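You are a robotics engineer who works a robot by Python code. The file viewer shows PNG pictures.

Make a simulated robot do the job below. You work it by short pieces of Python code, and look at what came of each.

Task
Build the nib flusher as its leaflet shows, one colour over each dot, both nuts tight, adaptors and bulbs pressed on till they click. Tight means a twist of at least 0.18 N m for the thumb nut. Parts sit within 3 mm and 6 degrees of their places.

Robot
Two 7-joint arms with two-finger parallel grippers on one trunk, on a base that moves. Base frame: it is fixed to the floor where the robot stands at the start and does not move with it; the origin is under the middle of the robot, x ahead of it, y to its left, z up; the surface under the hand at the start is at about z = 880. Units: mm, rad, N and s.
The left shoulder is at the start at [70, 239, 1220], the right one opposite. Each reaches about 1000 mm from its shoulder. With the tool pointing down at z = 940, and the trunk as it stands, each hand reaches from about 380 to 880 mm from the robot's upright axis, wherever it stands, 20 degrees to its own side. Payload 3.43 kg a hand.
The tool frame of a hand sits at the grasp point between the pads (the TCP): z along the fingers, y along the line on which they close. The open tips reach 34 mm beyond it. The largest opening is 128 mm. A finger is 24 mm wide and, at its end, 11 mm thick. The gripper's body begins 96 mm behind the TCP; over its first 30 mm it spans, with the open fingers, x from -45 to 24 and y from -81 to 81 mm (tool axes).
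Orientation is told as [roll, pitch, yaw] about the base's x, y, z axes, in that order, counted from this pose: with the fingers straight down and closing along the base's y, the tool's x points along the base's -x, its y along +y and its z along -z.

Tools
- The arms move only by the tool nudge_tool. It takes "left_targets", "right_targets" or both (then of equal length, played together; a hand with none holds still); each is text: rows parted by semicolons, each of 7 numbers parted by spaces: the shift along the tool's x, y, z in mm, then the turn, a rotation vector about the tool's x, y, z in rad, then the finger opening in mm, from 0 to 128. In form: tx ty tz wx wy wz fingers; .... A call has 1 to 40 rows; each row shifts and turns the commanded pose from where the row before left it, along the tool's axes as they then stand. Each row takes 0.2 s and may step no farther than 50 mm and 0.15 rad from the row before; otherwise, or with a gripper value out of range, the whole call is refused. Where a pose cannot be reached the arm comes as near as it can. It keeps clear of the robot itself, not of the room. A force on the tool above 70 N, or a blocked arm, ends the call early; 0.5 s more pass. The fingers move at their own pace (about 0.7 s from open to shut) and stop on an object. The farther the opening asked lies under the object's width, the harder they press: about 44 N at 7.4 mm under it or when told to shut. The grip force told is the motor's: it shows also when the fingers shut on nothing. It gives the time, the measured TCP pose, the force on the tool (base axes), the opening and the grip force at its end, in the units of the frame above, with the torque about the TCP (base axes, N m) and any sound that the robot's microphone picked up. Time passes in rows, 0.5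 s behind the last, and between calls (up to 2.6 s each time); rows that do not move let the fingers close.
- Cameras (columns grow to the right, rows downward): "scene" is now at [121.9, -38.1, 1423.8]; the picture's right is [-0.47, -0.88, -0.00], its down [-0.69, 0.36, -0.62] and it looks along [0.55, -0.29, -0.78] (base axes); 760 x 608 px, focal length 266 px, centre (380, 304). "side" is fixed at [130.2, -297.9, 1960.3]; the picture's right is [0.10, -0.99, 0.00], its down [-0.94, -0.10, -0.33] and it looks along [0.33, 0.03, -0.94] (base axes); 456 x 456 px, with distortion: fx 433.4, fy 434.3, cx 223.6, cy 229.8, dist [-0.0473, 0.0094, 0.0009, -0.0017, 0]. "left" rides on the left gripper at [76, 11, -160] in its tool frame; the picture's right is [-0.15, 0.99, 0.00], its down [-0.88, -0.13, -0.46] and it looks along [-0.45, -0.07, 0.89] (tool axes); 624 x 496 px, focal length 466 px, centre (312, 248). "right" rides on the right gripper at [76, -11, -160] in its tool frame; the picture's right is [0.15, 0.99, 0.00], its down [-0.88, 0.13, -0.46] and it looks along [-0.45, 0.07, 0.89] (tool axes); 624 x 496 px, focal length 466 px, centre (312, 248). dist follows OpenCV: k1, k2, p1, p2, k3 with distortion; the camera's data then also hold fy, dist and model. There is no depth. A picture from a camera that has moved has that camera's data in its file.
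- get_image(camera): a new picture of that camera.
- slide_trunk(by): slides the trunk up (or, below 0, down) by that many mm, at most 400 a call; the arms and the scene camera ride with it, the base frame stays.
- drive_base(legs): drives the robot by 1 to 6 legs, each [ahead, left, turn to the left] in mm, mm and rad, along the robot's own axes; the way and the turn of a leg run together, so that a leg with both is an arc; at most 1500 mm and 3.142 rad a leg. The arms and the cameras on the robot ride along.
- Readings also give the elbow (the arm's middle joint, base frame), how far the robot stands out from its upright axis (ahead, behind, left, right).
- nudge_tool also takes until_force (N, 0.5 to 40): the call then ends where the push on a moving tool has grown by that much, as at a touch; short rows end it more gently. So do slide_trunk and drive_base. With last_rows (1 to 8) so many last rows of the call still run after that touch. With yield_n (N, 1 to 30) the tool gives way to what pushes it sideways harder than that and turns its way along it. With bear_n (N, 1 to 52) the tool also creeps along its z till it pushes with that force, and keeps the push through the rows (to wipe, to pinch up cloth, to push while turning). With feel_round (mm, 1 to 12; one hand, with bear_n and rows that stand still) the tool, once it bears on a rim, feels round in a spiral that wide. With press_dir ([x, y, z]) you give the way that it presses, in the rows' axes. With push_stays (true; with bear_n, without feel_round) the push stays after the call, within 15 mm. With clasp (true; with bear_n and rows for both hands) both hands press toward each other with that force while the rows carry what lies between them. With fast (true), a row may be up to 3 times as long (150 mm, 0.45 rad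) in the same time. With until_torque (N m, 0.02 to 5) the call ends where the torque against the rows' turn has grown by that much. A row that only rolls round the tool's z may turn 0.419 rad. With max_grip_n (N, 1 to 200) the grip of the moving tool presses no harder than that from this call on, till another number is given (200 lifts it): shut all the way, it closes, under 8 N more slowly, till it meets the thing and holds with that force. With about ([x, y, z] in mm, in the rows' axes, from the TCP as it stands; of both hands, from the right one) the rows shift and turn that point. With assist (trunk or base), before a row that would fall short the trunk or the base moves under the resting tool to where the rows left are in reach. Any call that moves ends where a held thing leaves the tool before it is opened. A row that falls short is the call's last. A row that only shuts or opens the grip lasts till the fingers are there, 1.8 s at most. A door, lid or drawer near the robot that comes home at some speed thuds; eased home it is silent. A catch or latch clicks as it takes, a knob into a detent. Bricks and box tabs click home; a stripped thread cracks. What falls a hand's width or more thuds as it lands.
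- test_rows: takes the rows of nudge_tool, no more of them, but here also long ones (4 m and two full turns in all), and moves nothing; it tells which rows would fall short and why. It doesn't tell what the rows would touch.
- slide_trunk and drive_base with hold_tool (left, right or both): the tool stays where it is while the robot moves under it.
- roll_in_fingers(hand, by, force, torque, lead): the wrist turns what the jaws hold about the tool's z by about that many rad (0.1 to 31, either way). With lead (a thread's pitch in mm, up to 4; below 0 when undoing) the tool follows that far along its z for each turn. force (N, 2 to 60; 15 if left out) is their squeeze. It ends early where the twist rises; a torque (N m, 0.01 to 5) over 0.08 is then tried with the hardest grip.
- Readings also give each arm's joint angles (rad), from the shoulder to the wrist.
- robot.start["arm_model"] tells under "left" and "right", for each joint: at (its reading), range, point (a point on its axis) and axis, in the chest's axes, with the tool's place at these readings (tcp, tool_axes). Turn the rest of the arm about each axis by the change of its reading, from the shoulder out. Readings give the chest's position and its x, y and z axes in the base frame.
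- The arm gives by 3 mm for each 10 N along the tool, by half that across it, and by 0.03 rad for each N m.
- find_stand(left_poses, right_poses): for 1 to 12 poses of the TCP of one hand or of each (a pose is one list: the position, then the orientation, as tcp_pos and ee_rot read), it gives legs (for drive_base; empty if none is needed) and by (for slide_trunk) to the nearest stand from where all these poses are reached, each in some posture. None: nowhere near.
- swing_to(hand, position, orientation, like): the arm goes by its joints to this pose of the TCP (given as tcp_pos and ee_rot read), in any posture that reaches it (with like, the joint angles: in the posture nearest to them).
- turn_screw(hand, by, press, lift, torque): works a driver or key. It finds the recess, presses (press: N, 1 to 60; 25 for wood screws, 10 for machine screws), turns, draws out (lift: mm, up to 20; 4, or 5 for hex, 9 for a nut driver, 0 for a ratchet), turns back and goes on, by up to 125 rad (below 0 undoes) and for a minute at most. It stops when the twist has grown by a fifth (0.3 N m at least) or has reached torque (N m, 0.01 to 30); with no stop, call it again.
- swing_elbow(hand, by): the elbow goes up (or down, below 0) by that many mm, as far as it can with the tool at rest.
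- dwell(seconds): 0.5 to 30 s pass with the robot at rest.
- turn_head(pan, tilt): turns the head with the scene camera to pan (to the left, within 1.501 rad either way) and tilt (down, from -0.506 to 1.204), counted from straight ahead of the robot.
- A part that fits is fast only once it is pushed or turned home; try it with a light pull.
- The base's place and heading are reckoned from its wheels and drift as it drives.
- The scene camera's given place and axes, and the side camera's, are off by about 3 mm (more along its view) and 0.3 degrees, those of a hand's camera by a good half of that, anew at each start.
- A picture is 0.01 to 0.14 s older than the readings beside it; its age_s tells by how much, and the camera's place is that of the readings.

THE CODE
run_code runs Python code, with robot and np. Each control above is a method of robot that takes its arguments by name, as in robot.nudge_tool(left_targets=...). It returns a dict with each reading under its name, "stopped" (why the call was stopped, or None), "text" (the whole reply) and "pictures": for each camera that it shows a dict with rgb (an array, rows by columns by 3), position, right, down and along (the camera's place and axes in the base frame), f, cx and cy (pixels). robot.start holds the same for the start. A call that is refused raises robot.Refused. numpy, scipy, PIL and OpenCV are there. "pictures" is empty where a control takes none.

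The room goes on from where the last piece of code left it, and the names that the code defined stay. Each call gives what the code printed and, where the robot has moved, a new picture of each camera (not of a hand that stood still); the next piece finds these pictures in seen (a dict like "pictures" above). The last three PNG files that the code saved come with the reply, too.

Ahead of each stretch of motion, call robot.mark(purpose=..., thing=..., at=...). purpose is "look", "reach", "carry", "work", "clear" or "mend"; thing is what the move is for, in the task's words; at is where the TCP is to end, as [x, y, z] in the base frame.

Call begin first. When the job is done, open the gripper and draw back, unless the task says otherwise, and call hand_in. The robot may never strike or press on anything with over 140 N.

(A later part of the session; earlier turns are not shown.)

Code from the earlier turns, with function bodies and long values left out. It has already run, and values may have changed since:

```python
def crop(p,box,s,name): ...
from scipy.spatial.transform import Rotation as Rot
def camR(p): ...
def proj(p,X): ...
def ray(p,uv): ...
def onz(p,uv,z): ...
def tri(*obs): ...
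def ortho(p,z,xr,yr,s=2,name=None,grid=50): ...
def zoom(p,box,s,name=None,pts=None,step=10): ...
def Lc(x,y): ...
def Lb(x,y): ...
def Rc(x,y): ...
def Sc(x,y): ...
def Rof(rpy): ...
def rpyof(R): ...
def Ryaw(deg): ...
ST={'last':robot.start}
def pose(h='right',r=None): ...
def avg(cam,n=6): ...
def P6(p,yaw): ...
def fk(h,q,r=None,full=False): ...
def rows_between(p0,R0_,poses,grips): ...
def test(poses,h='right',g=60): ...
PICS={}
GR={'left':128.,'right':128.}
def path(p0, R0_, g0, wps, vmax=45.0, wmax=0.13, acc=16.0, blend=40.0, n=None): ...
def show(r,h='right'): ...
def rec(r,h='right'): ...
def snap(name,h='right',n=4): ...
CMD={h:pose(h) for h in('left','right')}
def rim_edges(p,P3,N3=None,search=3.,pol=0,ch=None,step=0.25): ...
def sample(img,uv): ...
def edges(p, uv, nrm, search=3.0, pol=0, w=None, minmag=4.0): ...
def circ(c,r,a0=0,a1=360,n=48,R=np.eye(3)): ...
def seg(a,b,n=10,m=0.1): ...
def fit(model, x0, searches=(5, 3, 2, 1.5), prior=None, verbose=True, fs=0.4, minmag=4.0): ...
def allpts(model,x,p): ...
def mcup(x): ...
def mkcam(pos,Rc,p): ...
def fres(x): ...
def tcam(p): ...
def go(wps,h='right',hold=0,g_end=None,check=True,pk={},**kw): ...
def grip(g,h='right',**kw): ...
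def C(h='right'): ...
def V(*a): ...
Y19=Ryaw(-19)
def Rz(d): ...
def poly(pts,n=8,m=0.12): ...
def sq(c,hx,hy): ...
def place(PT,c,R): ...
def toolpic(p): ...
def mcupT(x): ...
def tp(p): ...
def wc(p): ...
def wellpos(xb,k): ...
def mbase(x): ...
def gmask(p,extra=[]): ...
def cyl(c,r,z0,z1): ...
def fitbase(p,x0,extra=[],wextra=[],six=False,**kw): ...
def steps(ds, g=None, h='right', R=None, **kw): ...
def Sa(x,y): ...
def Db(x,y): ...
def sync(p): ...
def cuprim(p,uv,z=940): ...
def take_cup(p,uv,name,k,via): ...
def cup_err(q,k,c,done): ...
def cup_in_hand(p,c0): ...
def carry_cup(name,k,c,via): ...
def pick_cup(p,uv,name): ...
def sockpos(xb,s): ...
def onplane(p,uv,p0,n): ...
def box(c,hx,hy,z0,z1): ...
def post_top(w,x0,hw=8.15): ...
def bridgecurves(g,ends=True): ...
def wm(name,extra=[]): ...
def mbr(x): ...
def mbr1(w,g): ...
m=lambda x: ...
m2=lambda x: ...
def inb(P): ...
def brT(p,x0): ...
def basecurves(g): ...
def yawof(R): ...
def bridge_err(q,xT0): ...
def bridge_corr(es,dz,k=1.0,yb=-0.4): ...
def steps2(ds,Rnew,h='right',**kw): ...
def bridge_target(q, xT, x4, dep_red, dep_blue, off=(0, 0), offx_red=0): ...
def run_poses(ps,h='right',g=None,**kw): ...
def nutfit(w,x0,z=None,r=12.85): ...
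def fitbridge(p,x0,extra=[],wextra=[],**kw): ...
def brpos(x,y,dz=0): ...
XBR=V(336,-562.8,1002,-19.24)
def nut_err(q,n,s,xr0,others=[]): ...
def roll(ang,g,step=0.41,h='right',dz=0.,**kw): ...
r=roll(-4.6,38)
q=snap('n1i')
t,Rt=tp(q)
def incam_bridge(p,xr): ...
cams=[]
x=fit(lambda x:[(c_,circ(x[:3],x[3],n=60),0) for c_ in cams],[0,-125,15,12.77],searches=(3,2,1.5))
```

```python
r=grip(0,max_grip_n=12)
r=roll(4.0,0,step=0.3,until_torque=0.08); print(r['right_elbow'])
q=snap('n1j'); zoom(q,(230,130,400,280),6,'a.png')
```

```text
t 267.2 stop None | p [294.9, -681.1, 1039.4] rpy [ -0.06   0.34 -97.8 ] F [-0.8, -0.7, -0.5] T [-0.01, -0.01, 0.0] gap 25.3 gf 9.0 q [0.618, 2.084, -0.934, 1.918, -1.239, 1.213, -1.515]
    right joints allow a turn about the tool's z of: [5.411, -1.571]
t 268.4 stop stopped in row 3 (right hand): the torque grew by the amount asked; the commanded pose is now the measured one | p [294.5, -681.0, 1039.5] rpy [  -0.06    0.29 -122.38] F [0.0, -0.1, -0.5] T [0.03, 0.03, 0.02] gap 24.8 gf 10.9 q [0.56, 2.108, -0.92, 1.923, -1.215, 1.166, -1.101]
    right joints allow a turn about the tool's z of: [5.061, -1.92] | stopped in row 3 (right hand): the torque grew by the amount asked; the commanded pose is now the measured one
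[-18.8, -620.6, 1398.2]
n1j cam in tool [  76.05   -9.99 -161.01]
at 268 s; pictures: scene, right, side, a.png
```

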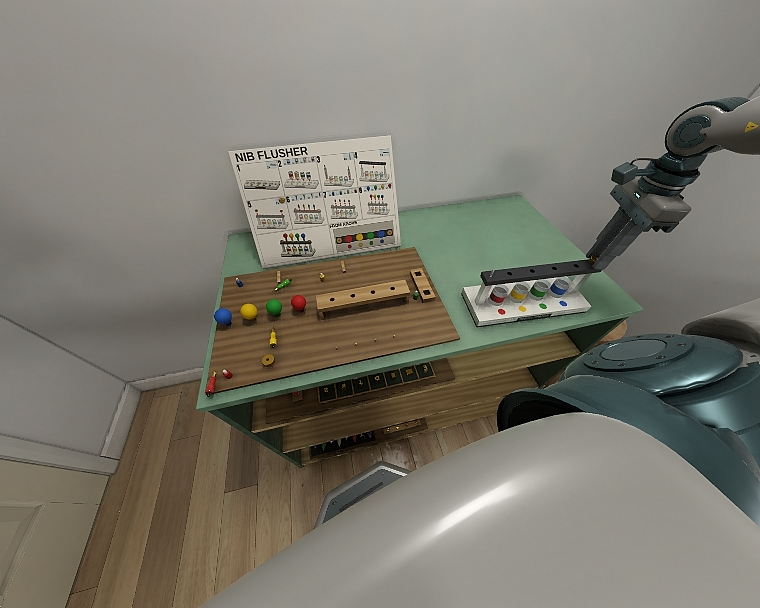

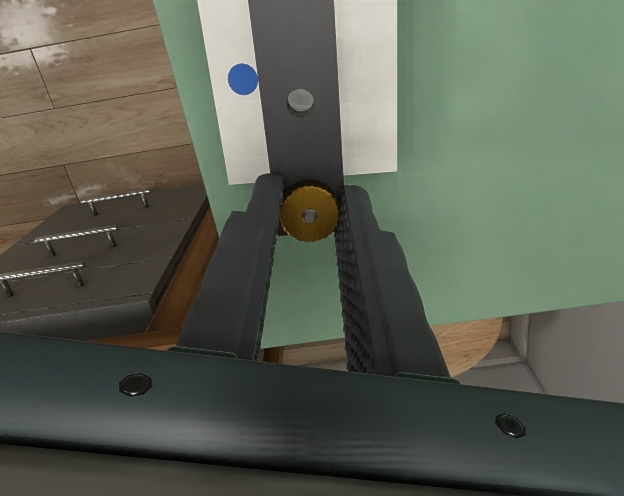

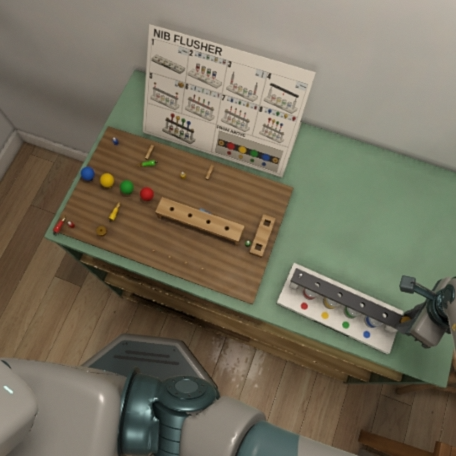

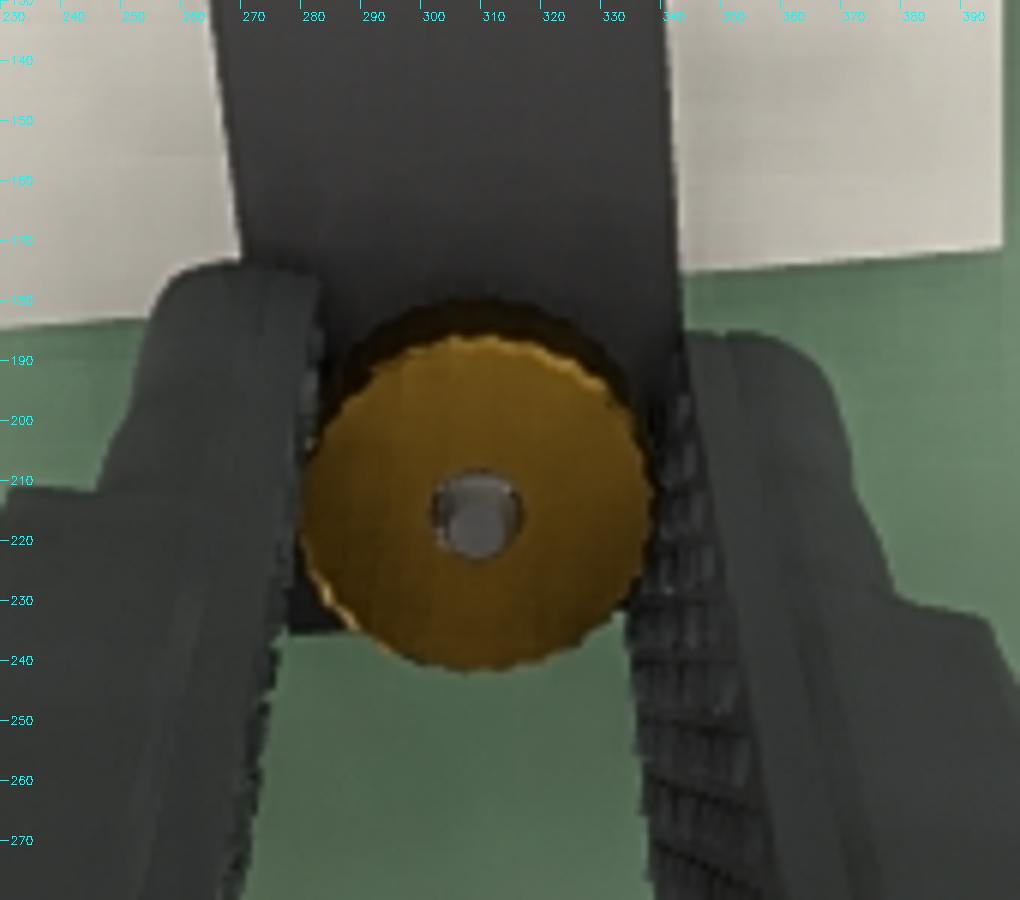

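```python
r=grip(0,max_grip_n=200)
y0=np.degrees(r['right_ee_rot'][2])
r=roll(1.2,0,step=0.05,until_torque=0.26); print('turned',y0-np.degrees(r['right_ee_rot'][2]))
q=snap('n1k'); zoom(q,(230,130,400,280),6,'a.png')
```

```text
t 269.0 stop None | p [294.6, -681.0, 1039.5] rpy [  -0.11    0.11 -121.52] F [1.3, 0.1, -0.5] T [0.01, 0.02, 0.05] gap 23.6 gf 40.2 q [0.56, 2.107, -0.918, 1.922, -1.216, 1.169, -1.115]
    right joints allow a turn about the tool's z of: [5.061, -1.92]
t 270.1 stop stopped in row 3 (right hand): the torque grew by the amount asked; the commanded pose is now the measured one | p [294.8, -681.0, 1039.5] rpy [  -0.06    0.06 -123.82] F [-0.5, -0.4, -0.7] T [-0.01, -0.02, 0.11] gap 23.5 gf 40.3 q [0.553, 2.108, -0.915, 1.92, -1.211, 1.166, -1.077]
    right joints allow a turn about the tool's z of: [5.061, -1.92] | stopped in row 3 (right hand): the torque grew by the amount asked; the commanded pose is now the measured one
turned 2.291831180523289
n1k cam in tool [  76.27  -10.7  -161.61]
at 270 s; pictures: scene, side, a.png
```

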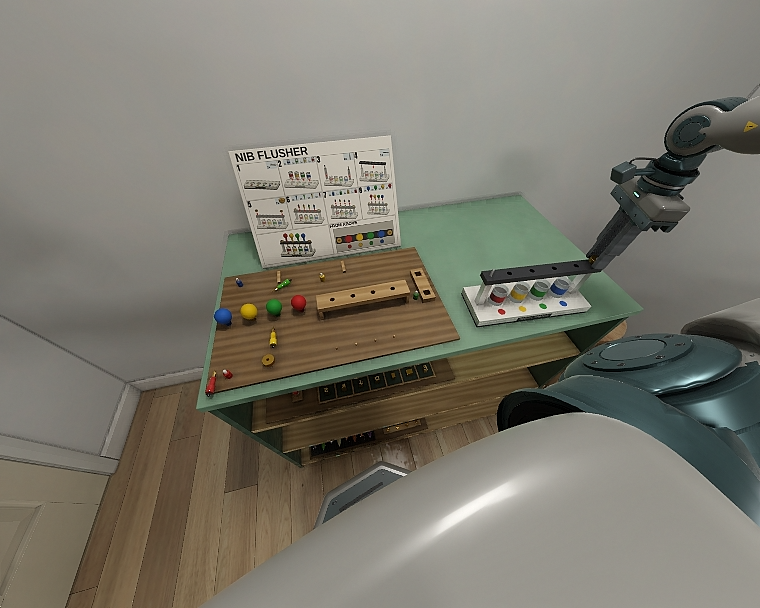

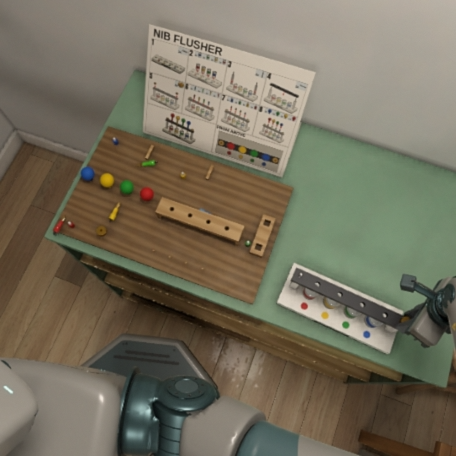

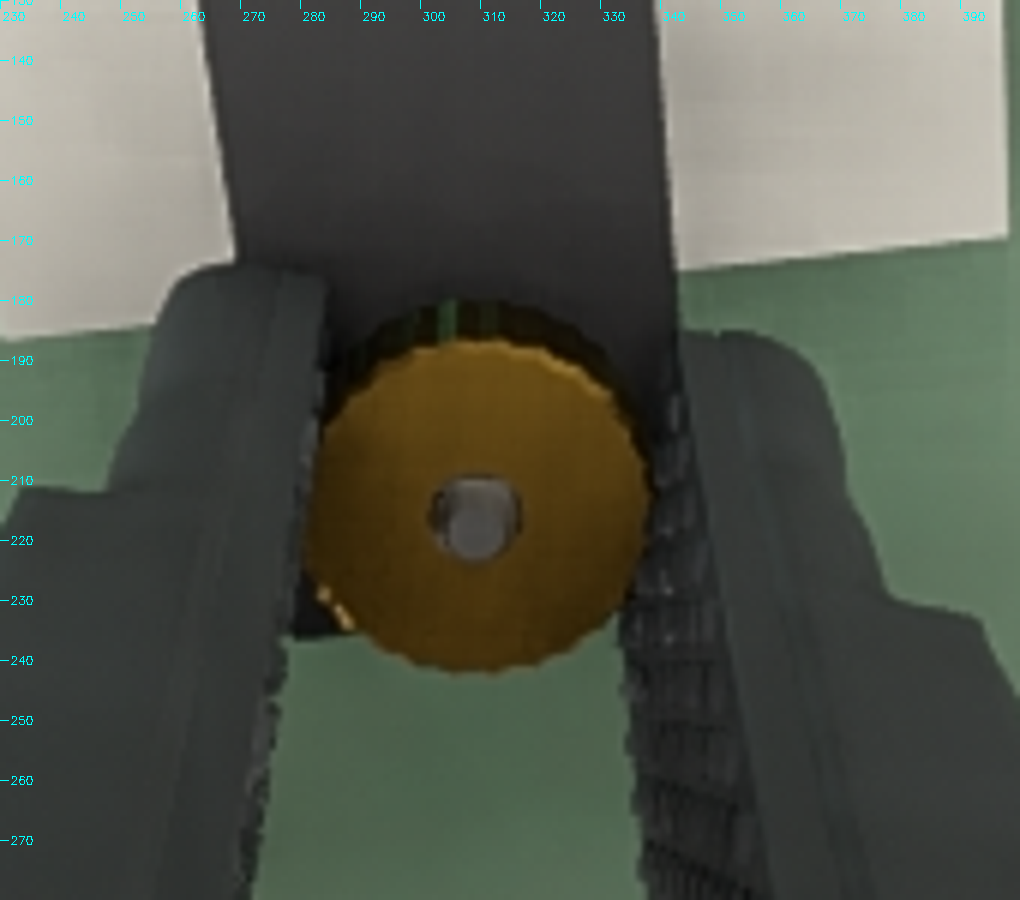

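```python
r=rec(robot.nudge_tool(right_targets='0 0 0 0 0 0.006 0; 0 0 0 0 0 0.006 0; 0 0 0 0 0 0 0; 0 0 0 0 0 0 0; 0 0 0 0 0 0 0'))
```

```text
t 271.1 stop None | p [294.8, -681.1, 1039.5] rpy [  -0.06    0.17 -123.99] F [0.7, 1.2, 0.8] T [0.06, -0.04, 0.2] gap 23.7 gf 39.2 q [0.553, 2.108, -0.916, 1.918, -1.21, 1.166, -1.079]
    right joints allow a turn about the tool's z of: [5.061, -1.92]
at 271 s; pictures: scene, side
```

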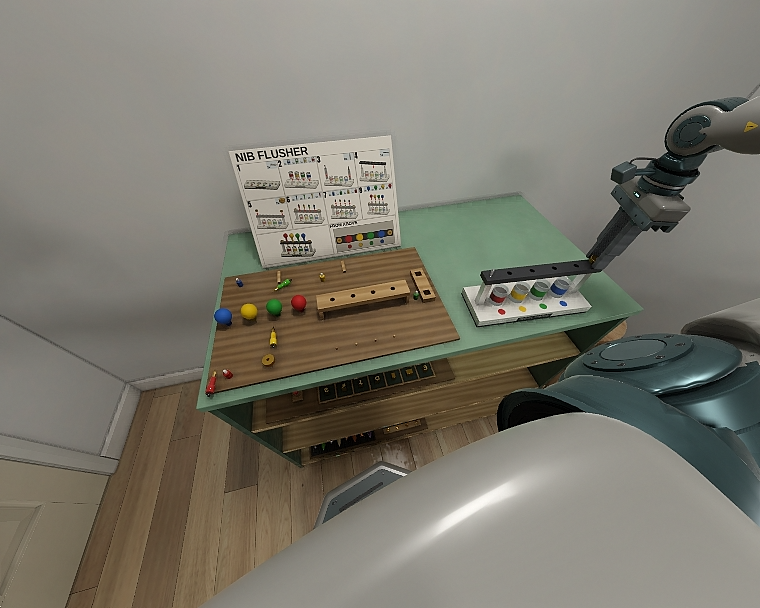

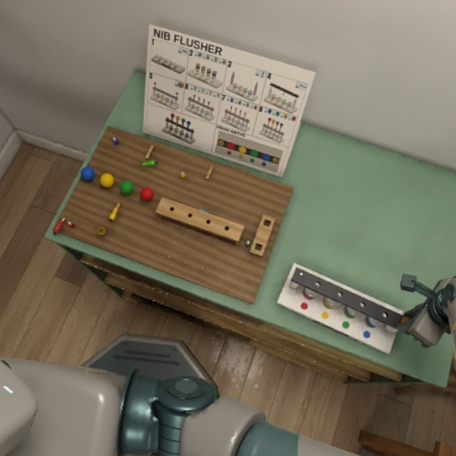

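```python
r=rec(robot.nudge_tool(right_targets='0 0 0 0 0 0.006 0; 0 0 0 0 0 0.005 0; 0 0 0 0 0 0 0; 0 0 0 0 0 0 0; 0 0 0 0 0 0 0'))
```

```text
t 272.2 stop None | p [294.7, -681.3, 1039.5] rpy [  -0.11    0.34 -124.45] F [-0.1, 2.0, -0.2] T [0.02, -0.04, 0.31] gap 23.7 gf 39.9 q [0.553, 2.108, -0.918, 1.918, -1.208, 1.166, -1.072]
    right joints allow a turn about the tool's z of: [5.061, -1.92]
at 272 s; pictures: scene, side
```

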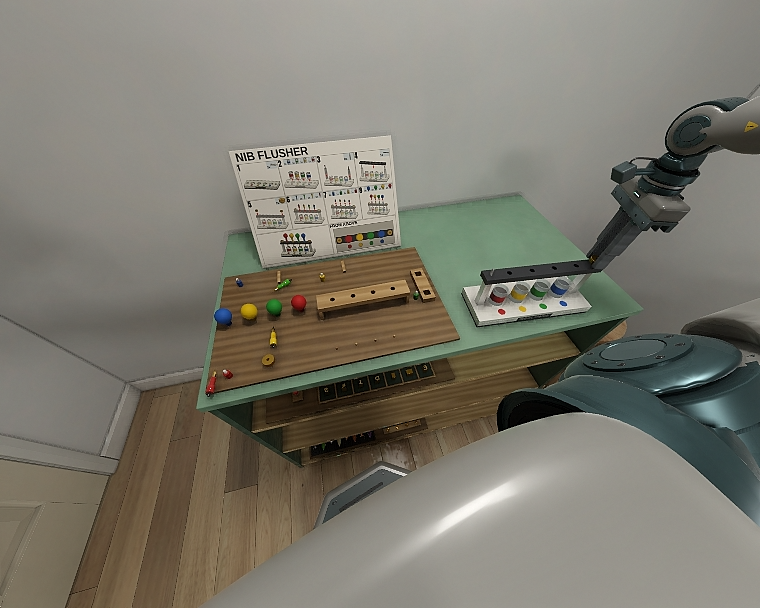

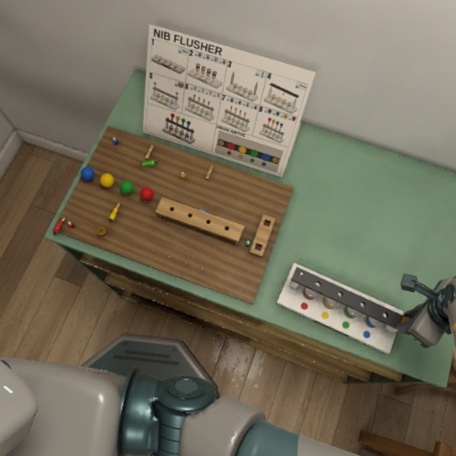

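```python
def resync(name='tmp'):
    q=snap(name,n=2); CMD['right']=tp(q); return q
robot.mark(purpose='clear',thing='thumb nut',at=(C()+V(0,0,40)).tolist())
grip(38); q=resync('n1l')
robot.mark(purpose='reach',thing='thumb nut',at=[470,56.5,926])
go([(C()+V(0,0,45),CMD['right'][1],38),((400,-380,1085),Ryaw(-70),40),((470,56.5,1005),Y19,40),((470,56.5,958),Y19,40)],pk=dict(blend=25))
q=snap('n2a'); t,Rt=tp(q); print(t,C()-t,np.degrees(rpyof(Rt)),ST['last']['right_elbow'])
w=wc(q); x=nutfit(w,[470,56.5],903)
zoom(w,(260,130,370,230),9,'a.png',np.r_[circ(x,12.8,n=24)[0],circ(x,3.3,n=12)[0]],step=5)
```

```text
t 272.8 stop None | p [294.7, -683.3, 1040.3] rpy [  -0.23    0.17 -124.85] F [0.2, 0.3, 0.2] T [0.04, 0.05, 0.03] gap 38.7 gf 0.0 q [0.553, 2.11, -0.918, 1.915, -1.206, 1.166, -1.066]
    right joints allow a turn about the tool's z of: [5.061, -1.92]
n1l cam in tool [  75.39  -12.22 -159.63]
t 279.4 stop None | p [472.8, 56.6, 958.4] rpy [ -0.17  -0.29 -19.31] F [0.4, -0.1, 0.1] T [0.03, 0.04, 0.0] gap 40.2 gf 0.2 q [1.454, 0.173, -1.508, 1.929, -1.67, 1.656, -1.056]
    right joints allow a turn about the tool's z of: [4.014, -1.92]
n2a cam in tool [  76.4   -10.89 -159.65]
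[472.1   57.73 957.63] [-2.1  -1.23  0.37] [ -0.21  -0.2  -19.29] [494.7, -281.1, 1173.2]
fit [469.94  58.4   12.74   3.29] n 84 mad 0.287 sd [0.05 0.05 0.04 0.09]
at 279 s; pictures: scene, right, side, a.png
```

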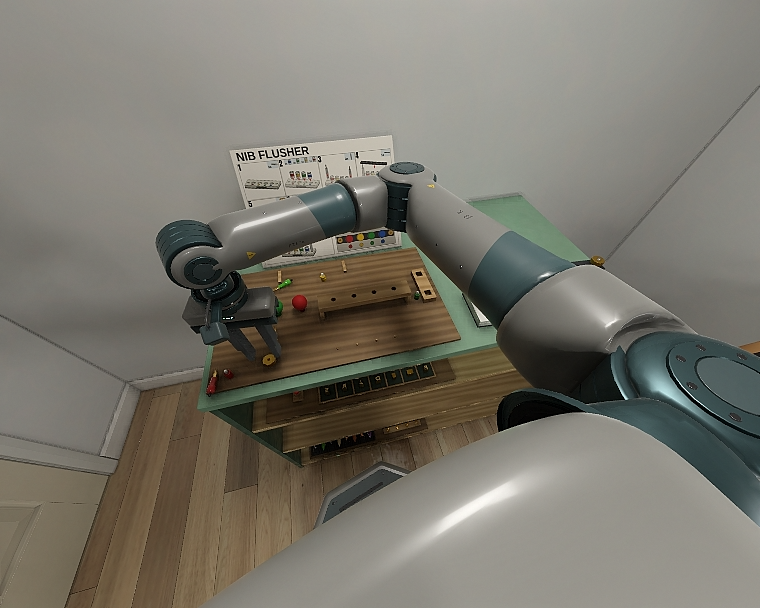

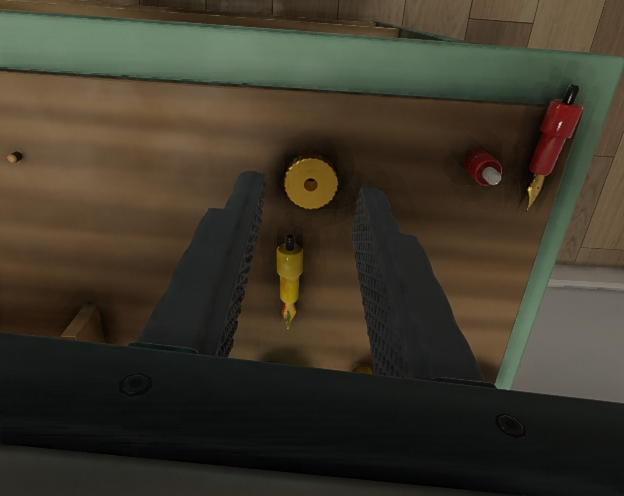

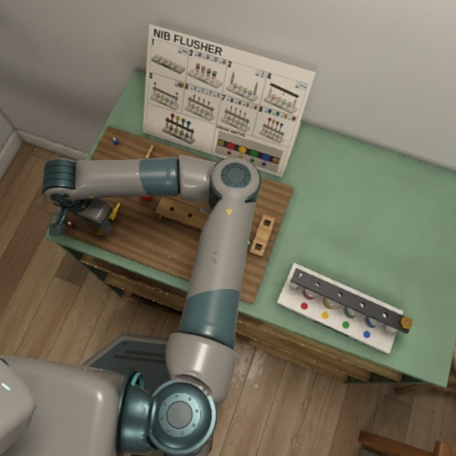

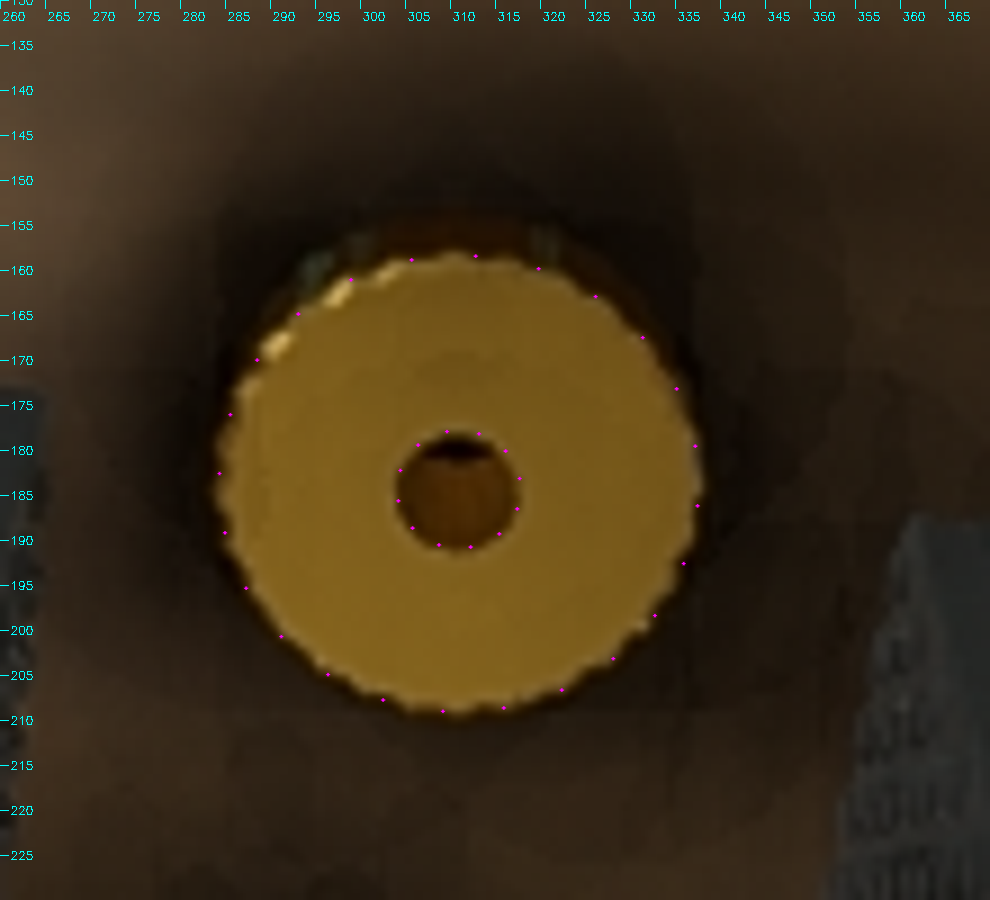

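```python
t,Rt=sync(q); tg=V(x[0],x[1],926.5)
robot.mark(purpose='reach',thing='thumb nut',at=tg.tolist())
go([(V(tg[0],tg[1],944),Y19,38),(tg,Y19,38)],g_end=0,pk=dict(acc=8))
q=snap('n2b'); t,Rt=sync(q); print(t,np.degrees(rpyof(Rt)))
qt=toolpic(q); qt['mask']=gmask(q); n0=nutfit(qt,[0,0],t[2]-903.5); print(n0)
if not 23<ST['last']['right_finger_gap']<26: raise RuntimeError
st=brpos(XBR,125); tg=V(st[0],st[1],1018.5+n0[2]+15.7+9)-Y19@V(n0[0],n0[1],0)
robot.mark(purpose='carry',thing='thumb nut',at=[st[0],st[1],1044])
go([(C()+V(0,0,70),Y19,0),((400,-330,1088),Y19,0),(tg+V(0,0,22),Y19,0),(tg,Y19,0)],pk=dict(blend=40))
q=snap('n2c'); qt=toolpic(q); qt['mask']=gmask(q); n0=nutfit(qt,n0,n0[2]); e,xr=nut_err(q,n0,1,XBR)
```

```text
t 281.1 stop None | p [472.7, 58.1, 926.3] rpy [  0.    -0.23 -19.48] F [1.1, 0.2, -0.4] T [0.03, 0.0, 0.02] gap 23.1 gf 44.0 q [1.407, 0.173, -1.546, 1.918, -1.73, 1.623, -1.065]
    right joints allow a turn about the tool's z of: [4.189, -1.92]
n2b cam in tool [  75.68  -12.15 -159.9 ]
[472.35  57.96 925.81] [ -0.04  -0.17 -19.33]
fit [ 1.52 -0.05 12.81  3.3 ] n 54 mad 0.263 sd [0.06 0.06 0.06 0.06]
[ 1.52 -0.05 22.31]
t 285.7 stop None | p [373.9, -446.6, 1065.5] rpy [  0.    -0.23 -19.48] F [0.1, -0.3, -0.8] T [0.0, 0.0, -0.03] gap 23.0 gf 43.6 q [1.501, 1.513, -1.211, 2.318, -1.379, 1.782, -1.977]
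    right joints allow a turn about the tool's z of: [4.887, -0.873]
n2c cam in tool [  74.66  -11.15 -159.5 ]
fit [ 1.23 -0.06 12.53  3.24] n 51 mad 0.192 sd [0.04 0.04 0.06 0.03]
fit [ 334.67 -562.48 1000.92  -19.21] n 61 mad 0.169 sd [0.05 0.08 0.15 0.03]
tip - nut bottom [ 2.16  1.   -9.09] cmd-true [3.91 0.56 0.98] rpy [  0.03  -0.1  -19.25]
at 286 s; pictures: scene, right, side
```

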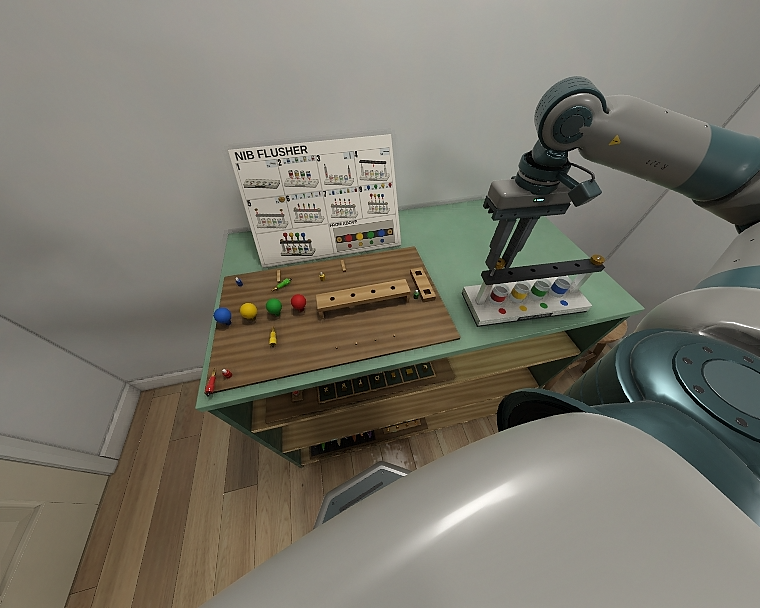

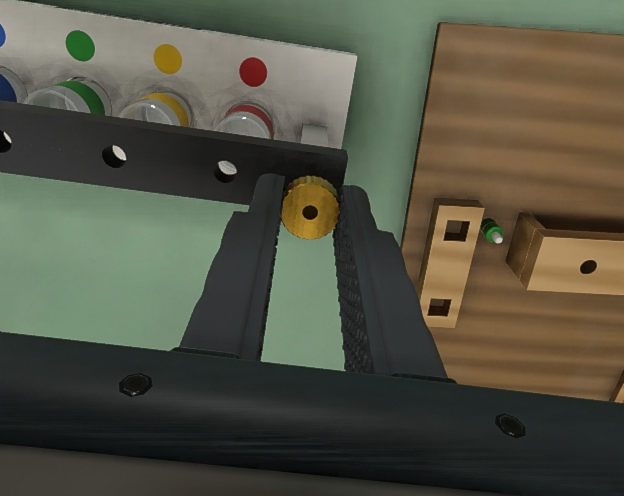

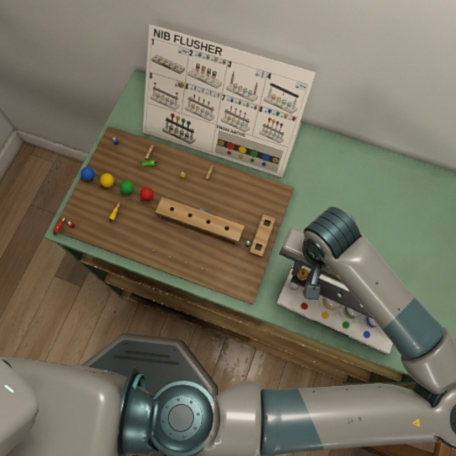

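```python
r=steps([(e[0]*0.55,e[1]*0.55,-2),(e[0]*0.3,e[1]*0.3,-2),(0,0,-1.5)])
q=snap('n2d'); e,xr=nut_err(q,n0,1,xr)
r=steps([(e[0]*0.8,e[1]*0.8,-1)]+[(0,0,-2)]*3+[(0,0,-3)]*6,until_force=4)
q=snap('n2e'); e,xr=nut_err(q,n0,1,xr)
```

```text
t 286.8 stop None | p [376.9, -443.7, 1060.9] rpy [  0.    -0.17 -19.48] F [0.3, 0.7, -0.7] T [0.01, 0.01, -0.01] gap 23.0 gf 44.2 q [1.489, 1.508, -1.218, 2.323, -1.389, 1.77, -1.972]
    right joints allow a turn about the tool's z of: [4.887, -0.873]
n2d cam in tool [  77.05  -13.21 -159.43]
fit [ 333.43 -563.54 1001.77  -19.28] n 54 mad 0.177 sd [0.08 0.08 0.2  0.05]
tip - nut bottom [ 0.88 -1.64 -3.66] cmd-true [ 5.55 -0.13  0.07] rpy [  0.01  -0.11 -19.31]
t 289.3 stop stopped in row 10 (right hand): the force on the tool changed by as much as was asked; the commanded pose now lies on the row's line, as far along as the tool got | p [376.9, -445.2, 1043.8] rpy [  0.    -0.17 -19.48] F [-0.2, -1.2, 0.1] T [-0.03, 0.03, 0.02] gap 23.0 gf 43.5 q [1.45, 1.517, -1.236, 2.328, -1.431, 1.728, -1.981]
    right joints allow a turn about the tool's z of: [4.887, -0.873] | stopped in row 10 (right hand): the force on the tool changed by as much as was asked; the commanded pose now lies on the row's line, as far along as the tool got
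n2e cam in tool [  74.76  -12.19 -160.23]
fit [ 334.3  -563.93 1002.8   -19.31] n 52 mad 0.196 sd [0.09 0.11 0.23 0.05]
tip - nut bottom [-0.52 -0.57 13.72] cmd-true [-0.4   0.52  0.21] rpy [ -0.03  -0.08 -19.4 ]
at 289 s; pictures: scene, right, side
```

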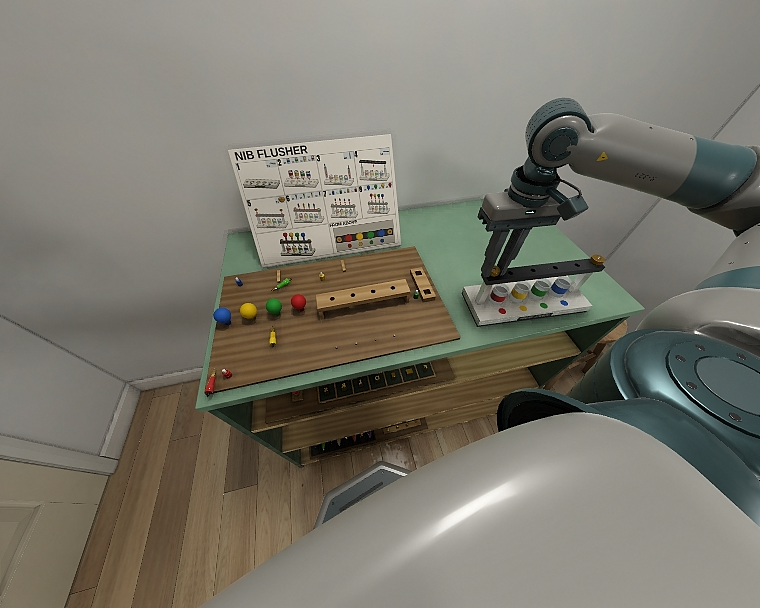

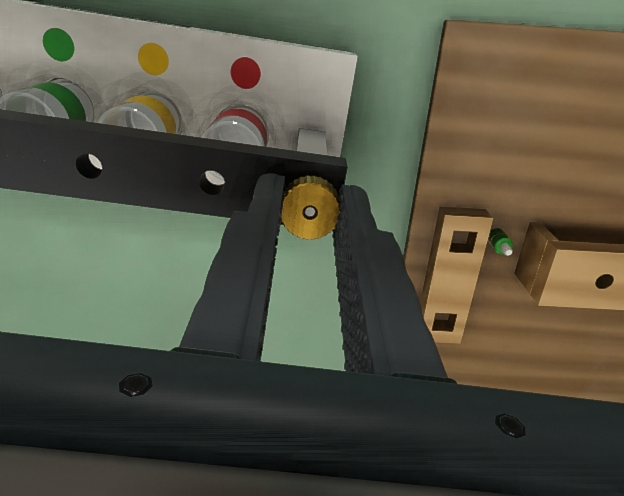

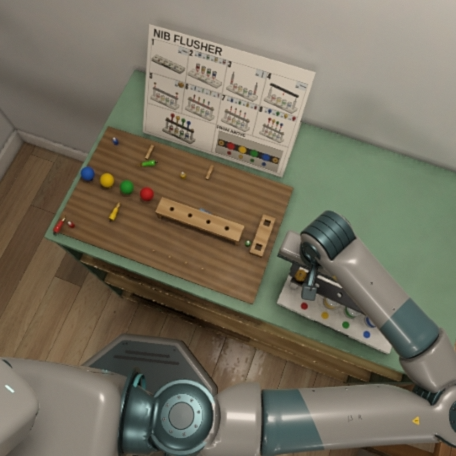

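```python
robot.mark(purpose='work',thing='thumb nut',at=(C()+V(0,0,-5)).tolist())
def rr(ang,g,step=0.4):
    n=int(np.ceil(abs(ang)/step)); w=np.r_[0.5,np.ones(n-1),0.5]; w=w/w.sum()*ang
    return ['0 0 0 0 0 %.5f %.1f'%(x,g) for x in w]
def nud(rows,**kw):
    r=rec(robot.nudge_tool(right_targets='; '.join(rows),**kw)); CMD['right']=pose(); GR['right']=float(rows[-1].split()[-1]); return r
def yawd(r): return r['right_ee_rot'][2]
nud(['0 0 0 0 0 0 34','%.2f 0 0 0 0 0 34'%n0[0]]+rr(-0.45,34,0.25)+['0 0 0 0 0 0 0'],max_grip_n=13)
r=nud(['0 0 0.6 0 0 0 0']+rr(4.4,0),until_torque=0.1); TOT=4.4; print(r['right_elbow'])
q=snap('n2f'); zoom(q,(230,130,400,280),6,'a.png')
```

```text
t 291.6 stop None | p [376.8, -444.0, 1042.7] rpy [-0.17  0.06  6.59] F [0.5, -0.4, 1.8] T [-0.05, -0.01, -0.01] gap 25.4 gf 11.2 q [1.428, 1.515, -1.213, 2.33, -1.429, 1.733, -2.431]
    right joints allow a turn about the tool's z of: [5.411, -0.524]
t 294.8 stop None | p [376.2, -443.7, 1042.1] rpy [  0.17   0.52 114.48] F [-0.1, -1.9, -0.3] T [-0.02, 0.07, 0.03] gap 25.4 gf 11.2 q [1.463, 1.515, -1.248, 2.334, -1.433, 1.733, 1.972]
    right joints allow a turn about the tool's z of: [1.047, -4.887]
[125.4, -664.8, 1221.0]
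n2f cam in tool [  76.78   -9.83 -159.75]
at 295 s; pictures: scene, right, side, a.png
```

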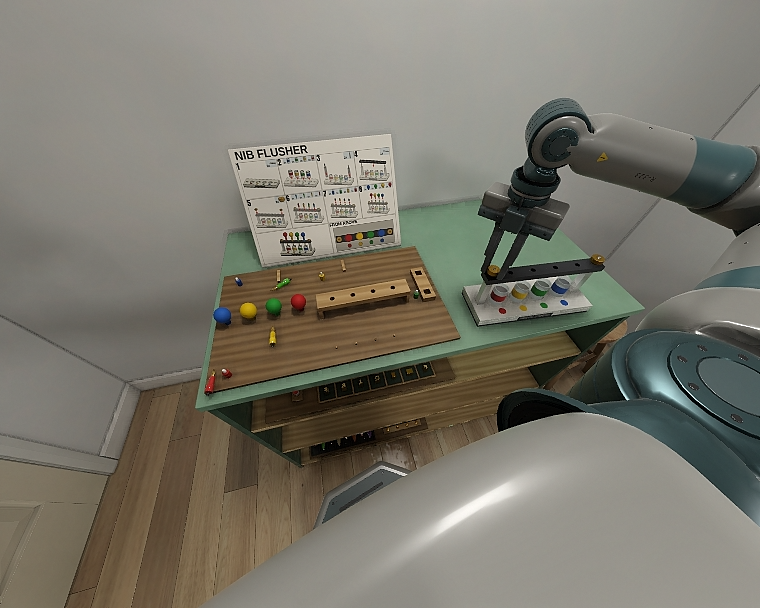

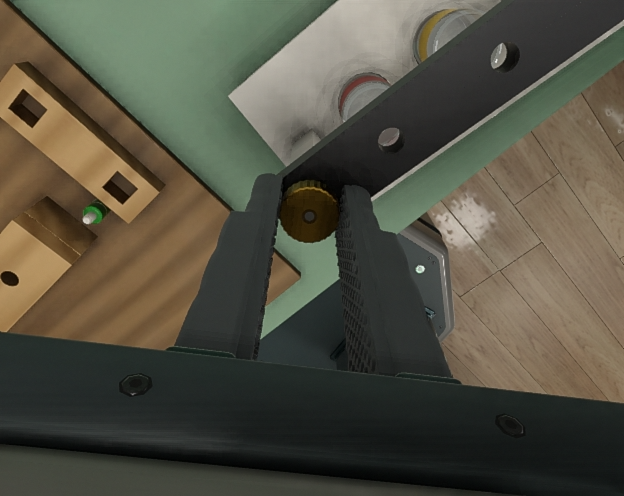

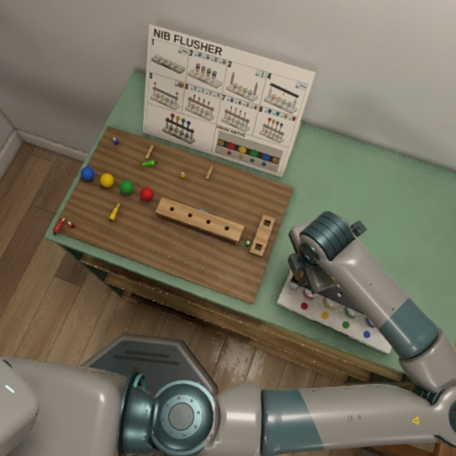

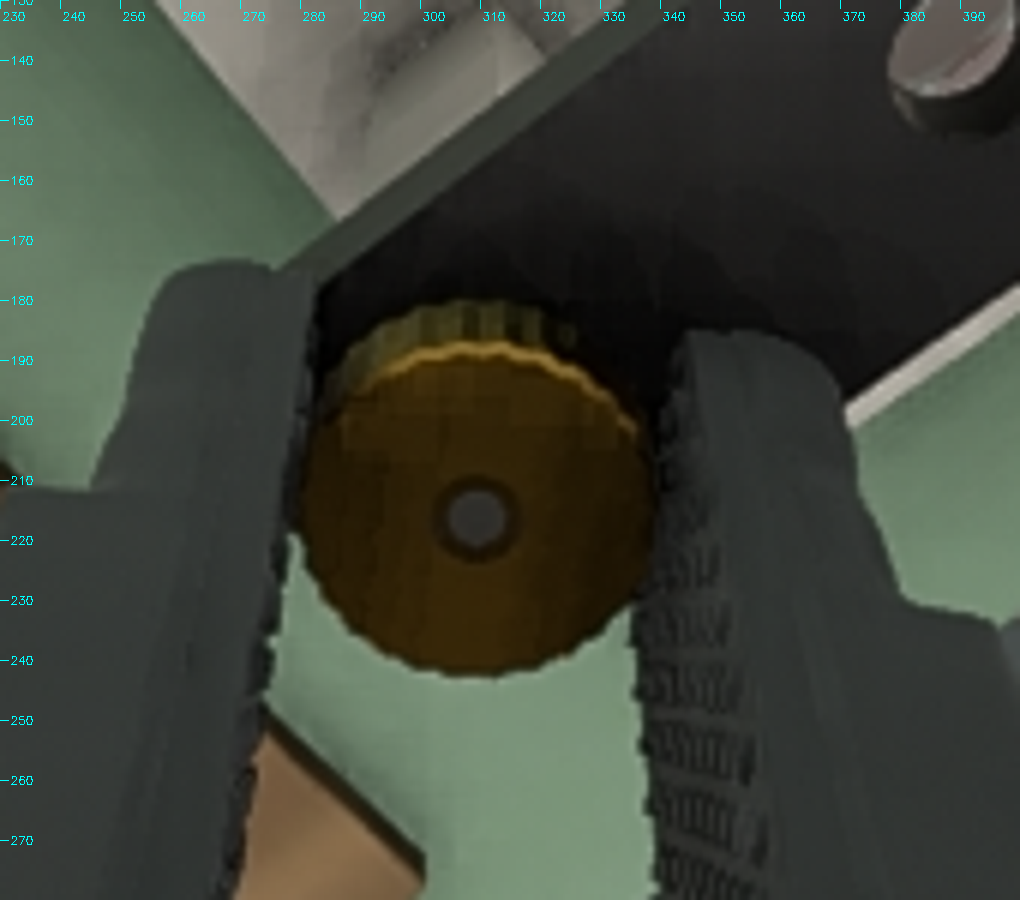

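```python
def stroke(ang=4.5):
    q7=ST['last']['right_joint angles'][6]
    r=nud(['0 0 0 0 0 0 34']+rr(-(q7+2.45),34)+['0 0 0 0 0 0 0'])
    a=r['right_joint angles'][6]
    r=nud(['0 0 0.65 0 0 0 0']+rr(ang,0),until_torque=0.1)
    return r,r['right_joint angles'][6]-a
for i in range(4):
    r,a=stroke(); TOT+=a; print('total',TOT)
    if r['stopped']: break
q=snap('n2g'); zoom(q,(230,130,400,280),6,'a.png')
```

```text
t 299.2 stop None | p [376.4, -443.8, 1042.1] rpy [ 0.11 -0.06  7.79] F [-0.6, -1.4, 0.4] T [0.0, -0.03, 0.01] gap 25.0 gf 11.9 q [1.271, 1.515, -1.058, 2.33, -1.435, 1.735, -2.456]
    right joints allow a turn about the tool's z of: [5.411, -0.524]
t 302.6 stop None | p [376.2, -443.7, 1039.9] rpy [  0.29   0.23 109.72] F [-1.1, -1.4, -0.2] T [-0.02, 0.01, 0.06] gap 23.7 gf 11.9 q [1.356, 1.513, -1.148, 2.332, -1.438, 1.733, 2.053]
    right joints allow a turn about the tool's z of: [0.873, -5.061]
total 8.909
t 307.0 stop None | p [376.4, -444.0, 1040.3] rpy [0.06 0.   8.08] F [0.0, 0.8, -0.7] T [0.03, -0.01, 0.0] gap 25.0 gf 11.9 q [1.176, 1.511, -0.96, 2.33, -1.438, 1.742, -2.461]
    right joints allow a turn about the tool's z of: [5.411, -0.524]
t 310.4 stop None | p [375.9, -443.3, 1039.5] rpy [  0.     0.11 110.01] F [0.2, -1.4, 3.5] T [-0.05, -0.01, 0.05] gap 24.7 gf 11.3 q [1.241, 1.513, -1.035, 2.334, -1.443, 1.733, 2.046]
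    right joints allow a turn about the tool's z of: [0.873, -5.061]
total 13.416
t 314.8 stop None | p [377.2, -445.0, 1042.2] rpy [-0.23  0.17  7.51] F [-0.5, -1.0, 1.2] T [-0.01, 0.03, -0.01] gap 25.6 gf 11.9 q [1.288, 1.513, -1.079, 2.332, -1.44, 1.735, -2.449]
    right joints allow a turn about the tool's z of: [5.411, -0.524]
t 318.2 stop None | p [377.0, -444.7, 1040.8] rpy [ -0.06   0.06 109.66] F [0.3, -2.2, 1.6] T [-0.04, -0.09, 0.03] gap 25.6 gf 12.1 q [1.164, 1.513, -0.953, 2.334, -1.443, 1.737, 2.053]
    right joints allow a turn about the tool's z of: [0.873, -5.061]
total 17.918
t 322.8 stop None | p [376.9, -444.6, 1040.7] rpy [ 0.06 -0.06  7.85] F [-0.7, -0.9, 1.1] T [-0.02, -0.03, -0.02] gap 24.9 gf 10.8 q [0.995, 1.508, -0.789, 2.335, -1.454, 1.742, -2.456]
    right joints allow a turn about the tool's z of: [5.411, -0.524]
t 326.2 stop None | p [377.8, -444.6, 1038.5] rpy [  0.06   0.06 109.78] F [-0.7, -1.6, 1.1] T [-0.01, 0.01, 0.02] gap 23.4 gf 12.0 q [0.93, 1.501, -0.723, 2.334, -1.457, 1.749, 2.049]
    right joints allow a turn about the tool's z of: [0.873, -5.061]
total 22.423
n2g cam in tool [  76.28   -9.98 -160.73]
at 326 s; pictures: scene, right, side, a.png
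```

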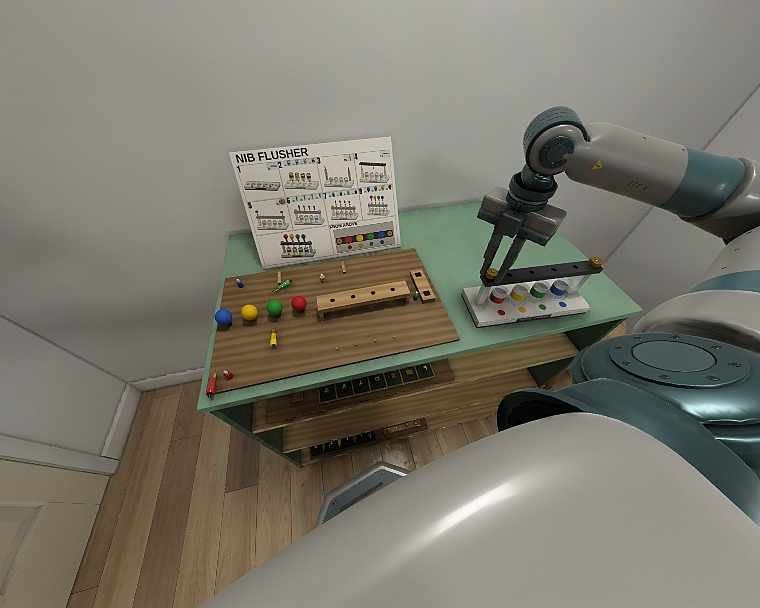

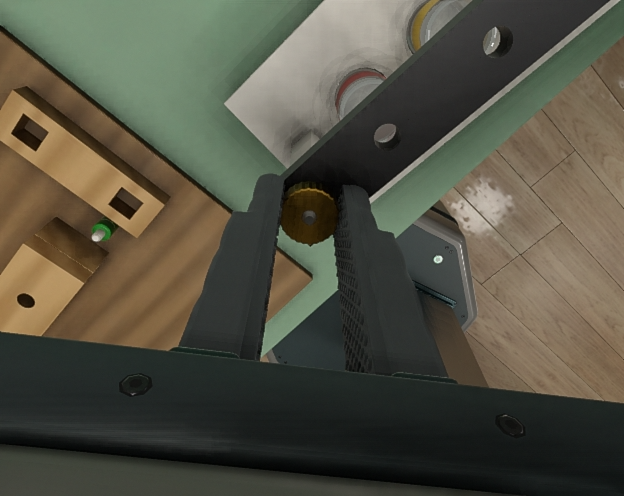

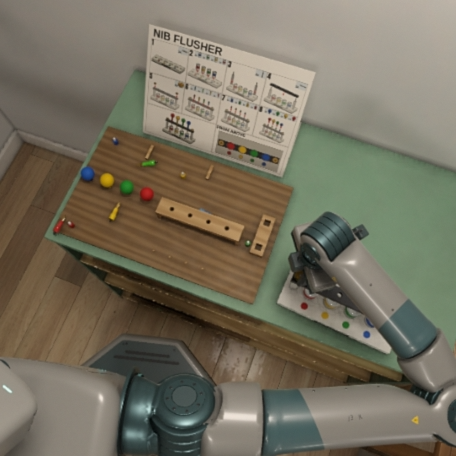

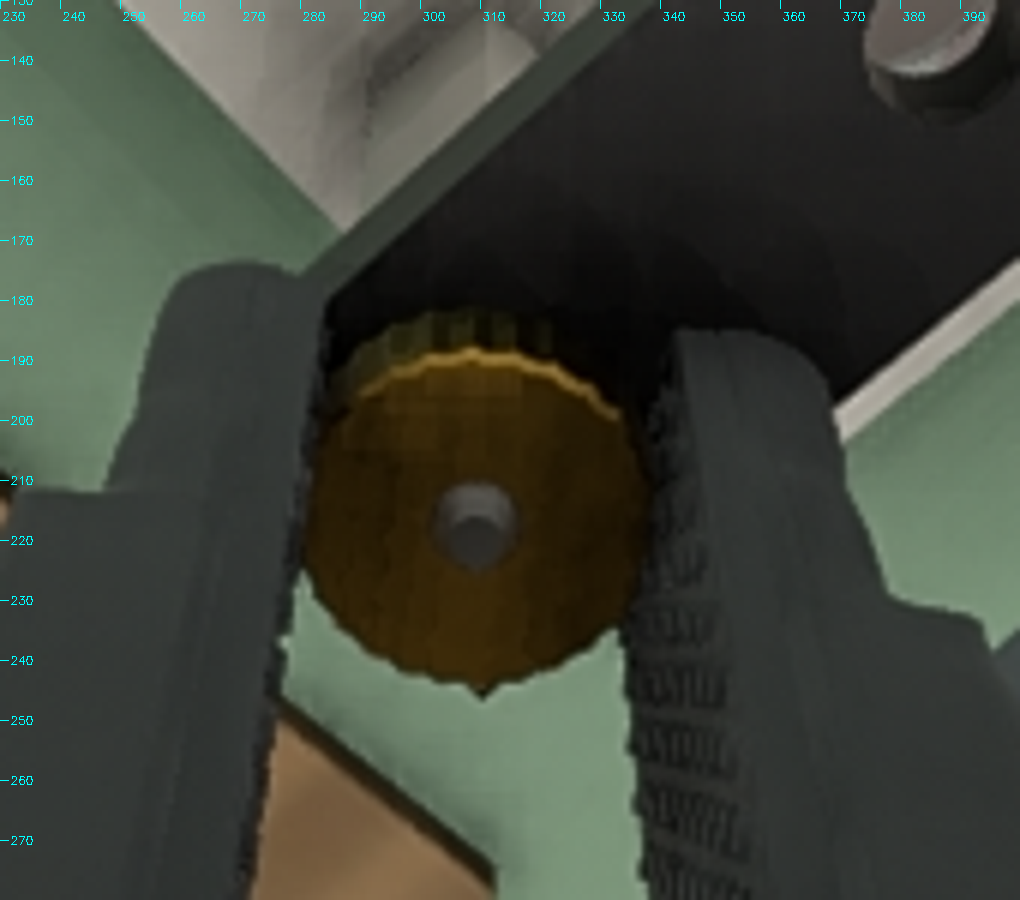

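```python
r,a=stroke(); TOT+=a; print('total',TOT)
q=snap('n2h'); zoom(q,(230,130,400,280),6,'a.png')
```

```text
t 330.6 stop None | p [377.2, -444.0, 1038.2] rpy [-0.17  0.    7.85] F [0.1, -2.3, 0.1] T [-0.06, -0.02, 0.05] gap 24.9 gf 11.3 q [0.874, 1.494, -0.674, 2.337, -1.47, 1.751, -2.449]
    right joints allow a turn about the tool's z of: [5.411, -0.524]
t 333.9 stop stopped in row 13 (right hand): the torque grew by the amount asked; the commanded pose is now the measured one | p [375.4, -444.0, 1037.6] rpy [  0.23  -0.06 137.91] F [-0.8, -0.1, 0.0] T [0.01, 0.0, 0.02] gap 24.3 gf 9.7 q [0.831, 1.492, -0.632, 2.337, -1.471, 1.754, 1.564]
    right joints allow a turn about the tool's z of: [1.396, -4.538] | stopped in row 13 (right hand): the torque grew by the amount asked; the commanded pose is now the measured one
total 26.436
n2h cam in tool [  77.16  -11.92 -161.13]
at 334 s; pictures: scene, right, side, a.png
```

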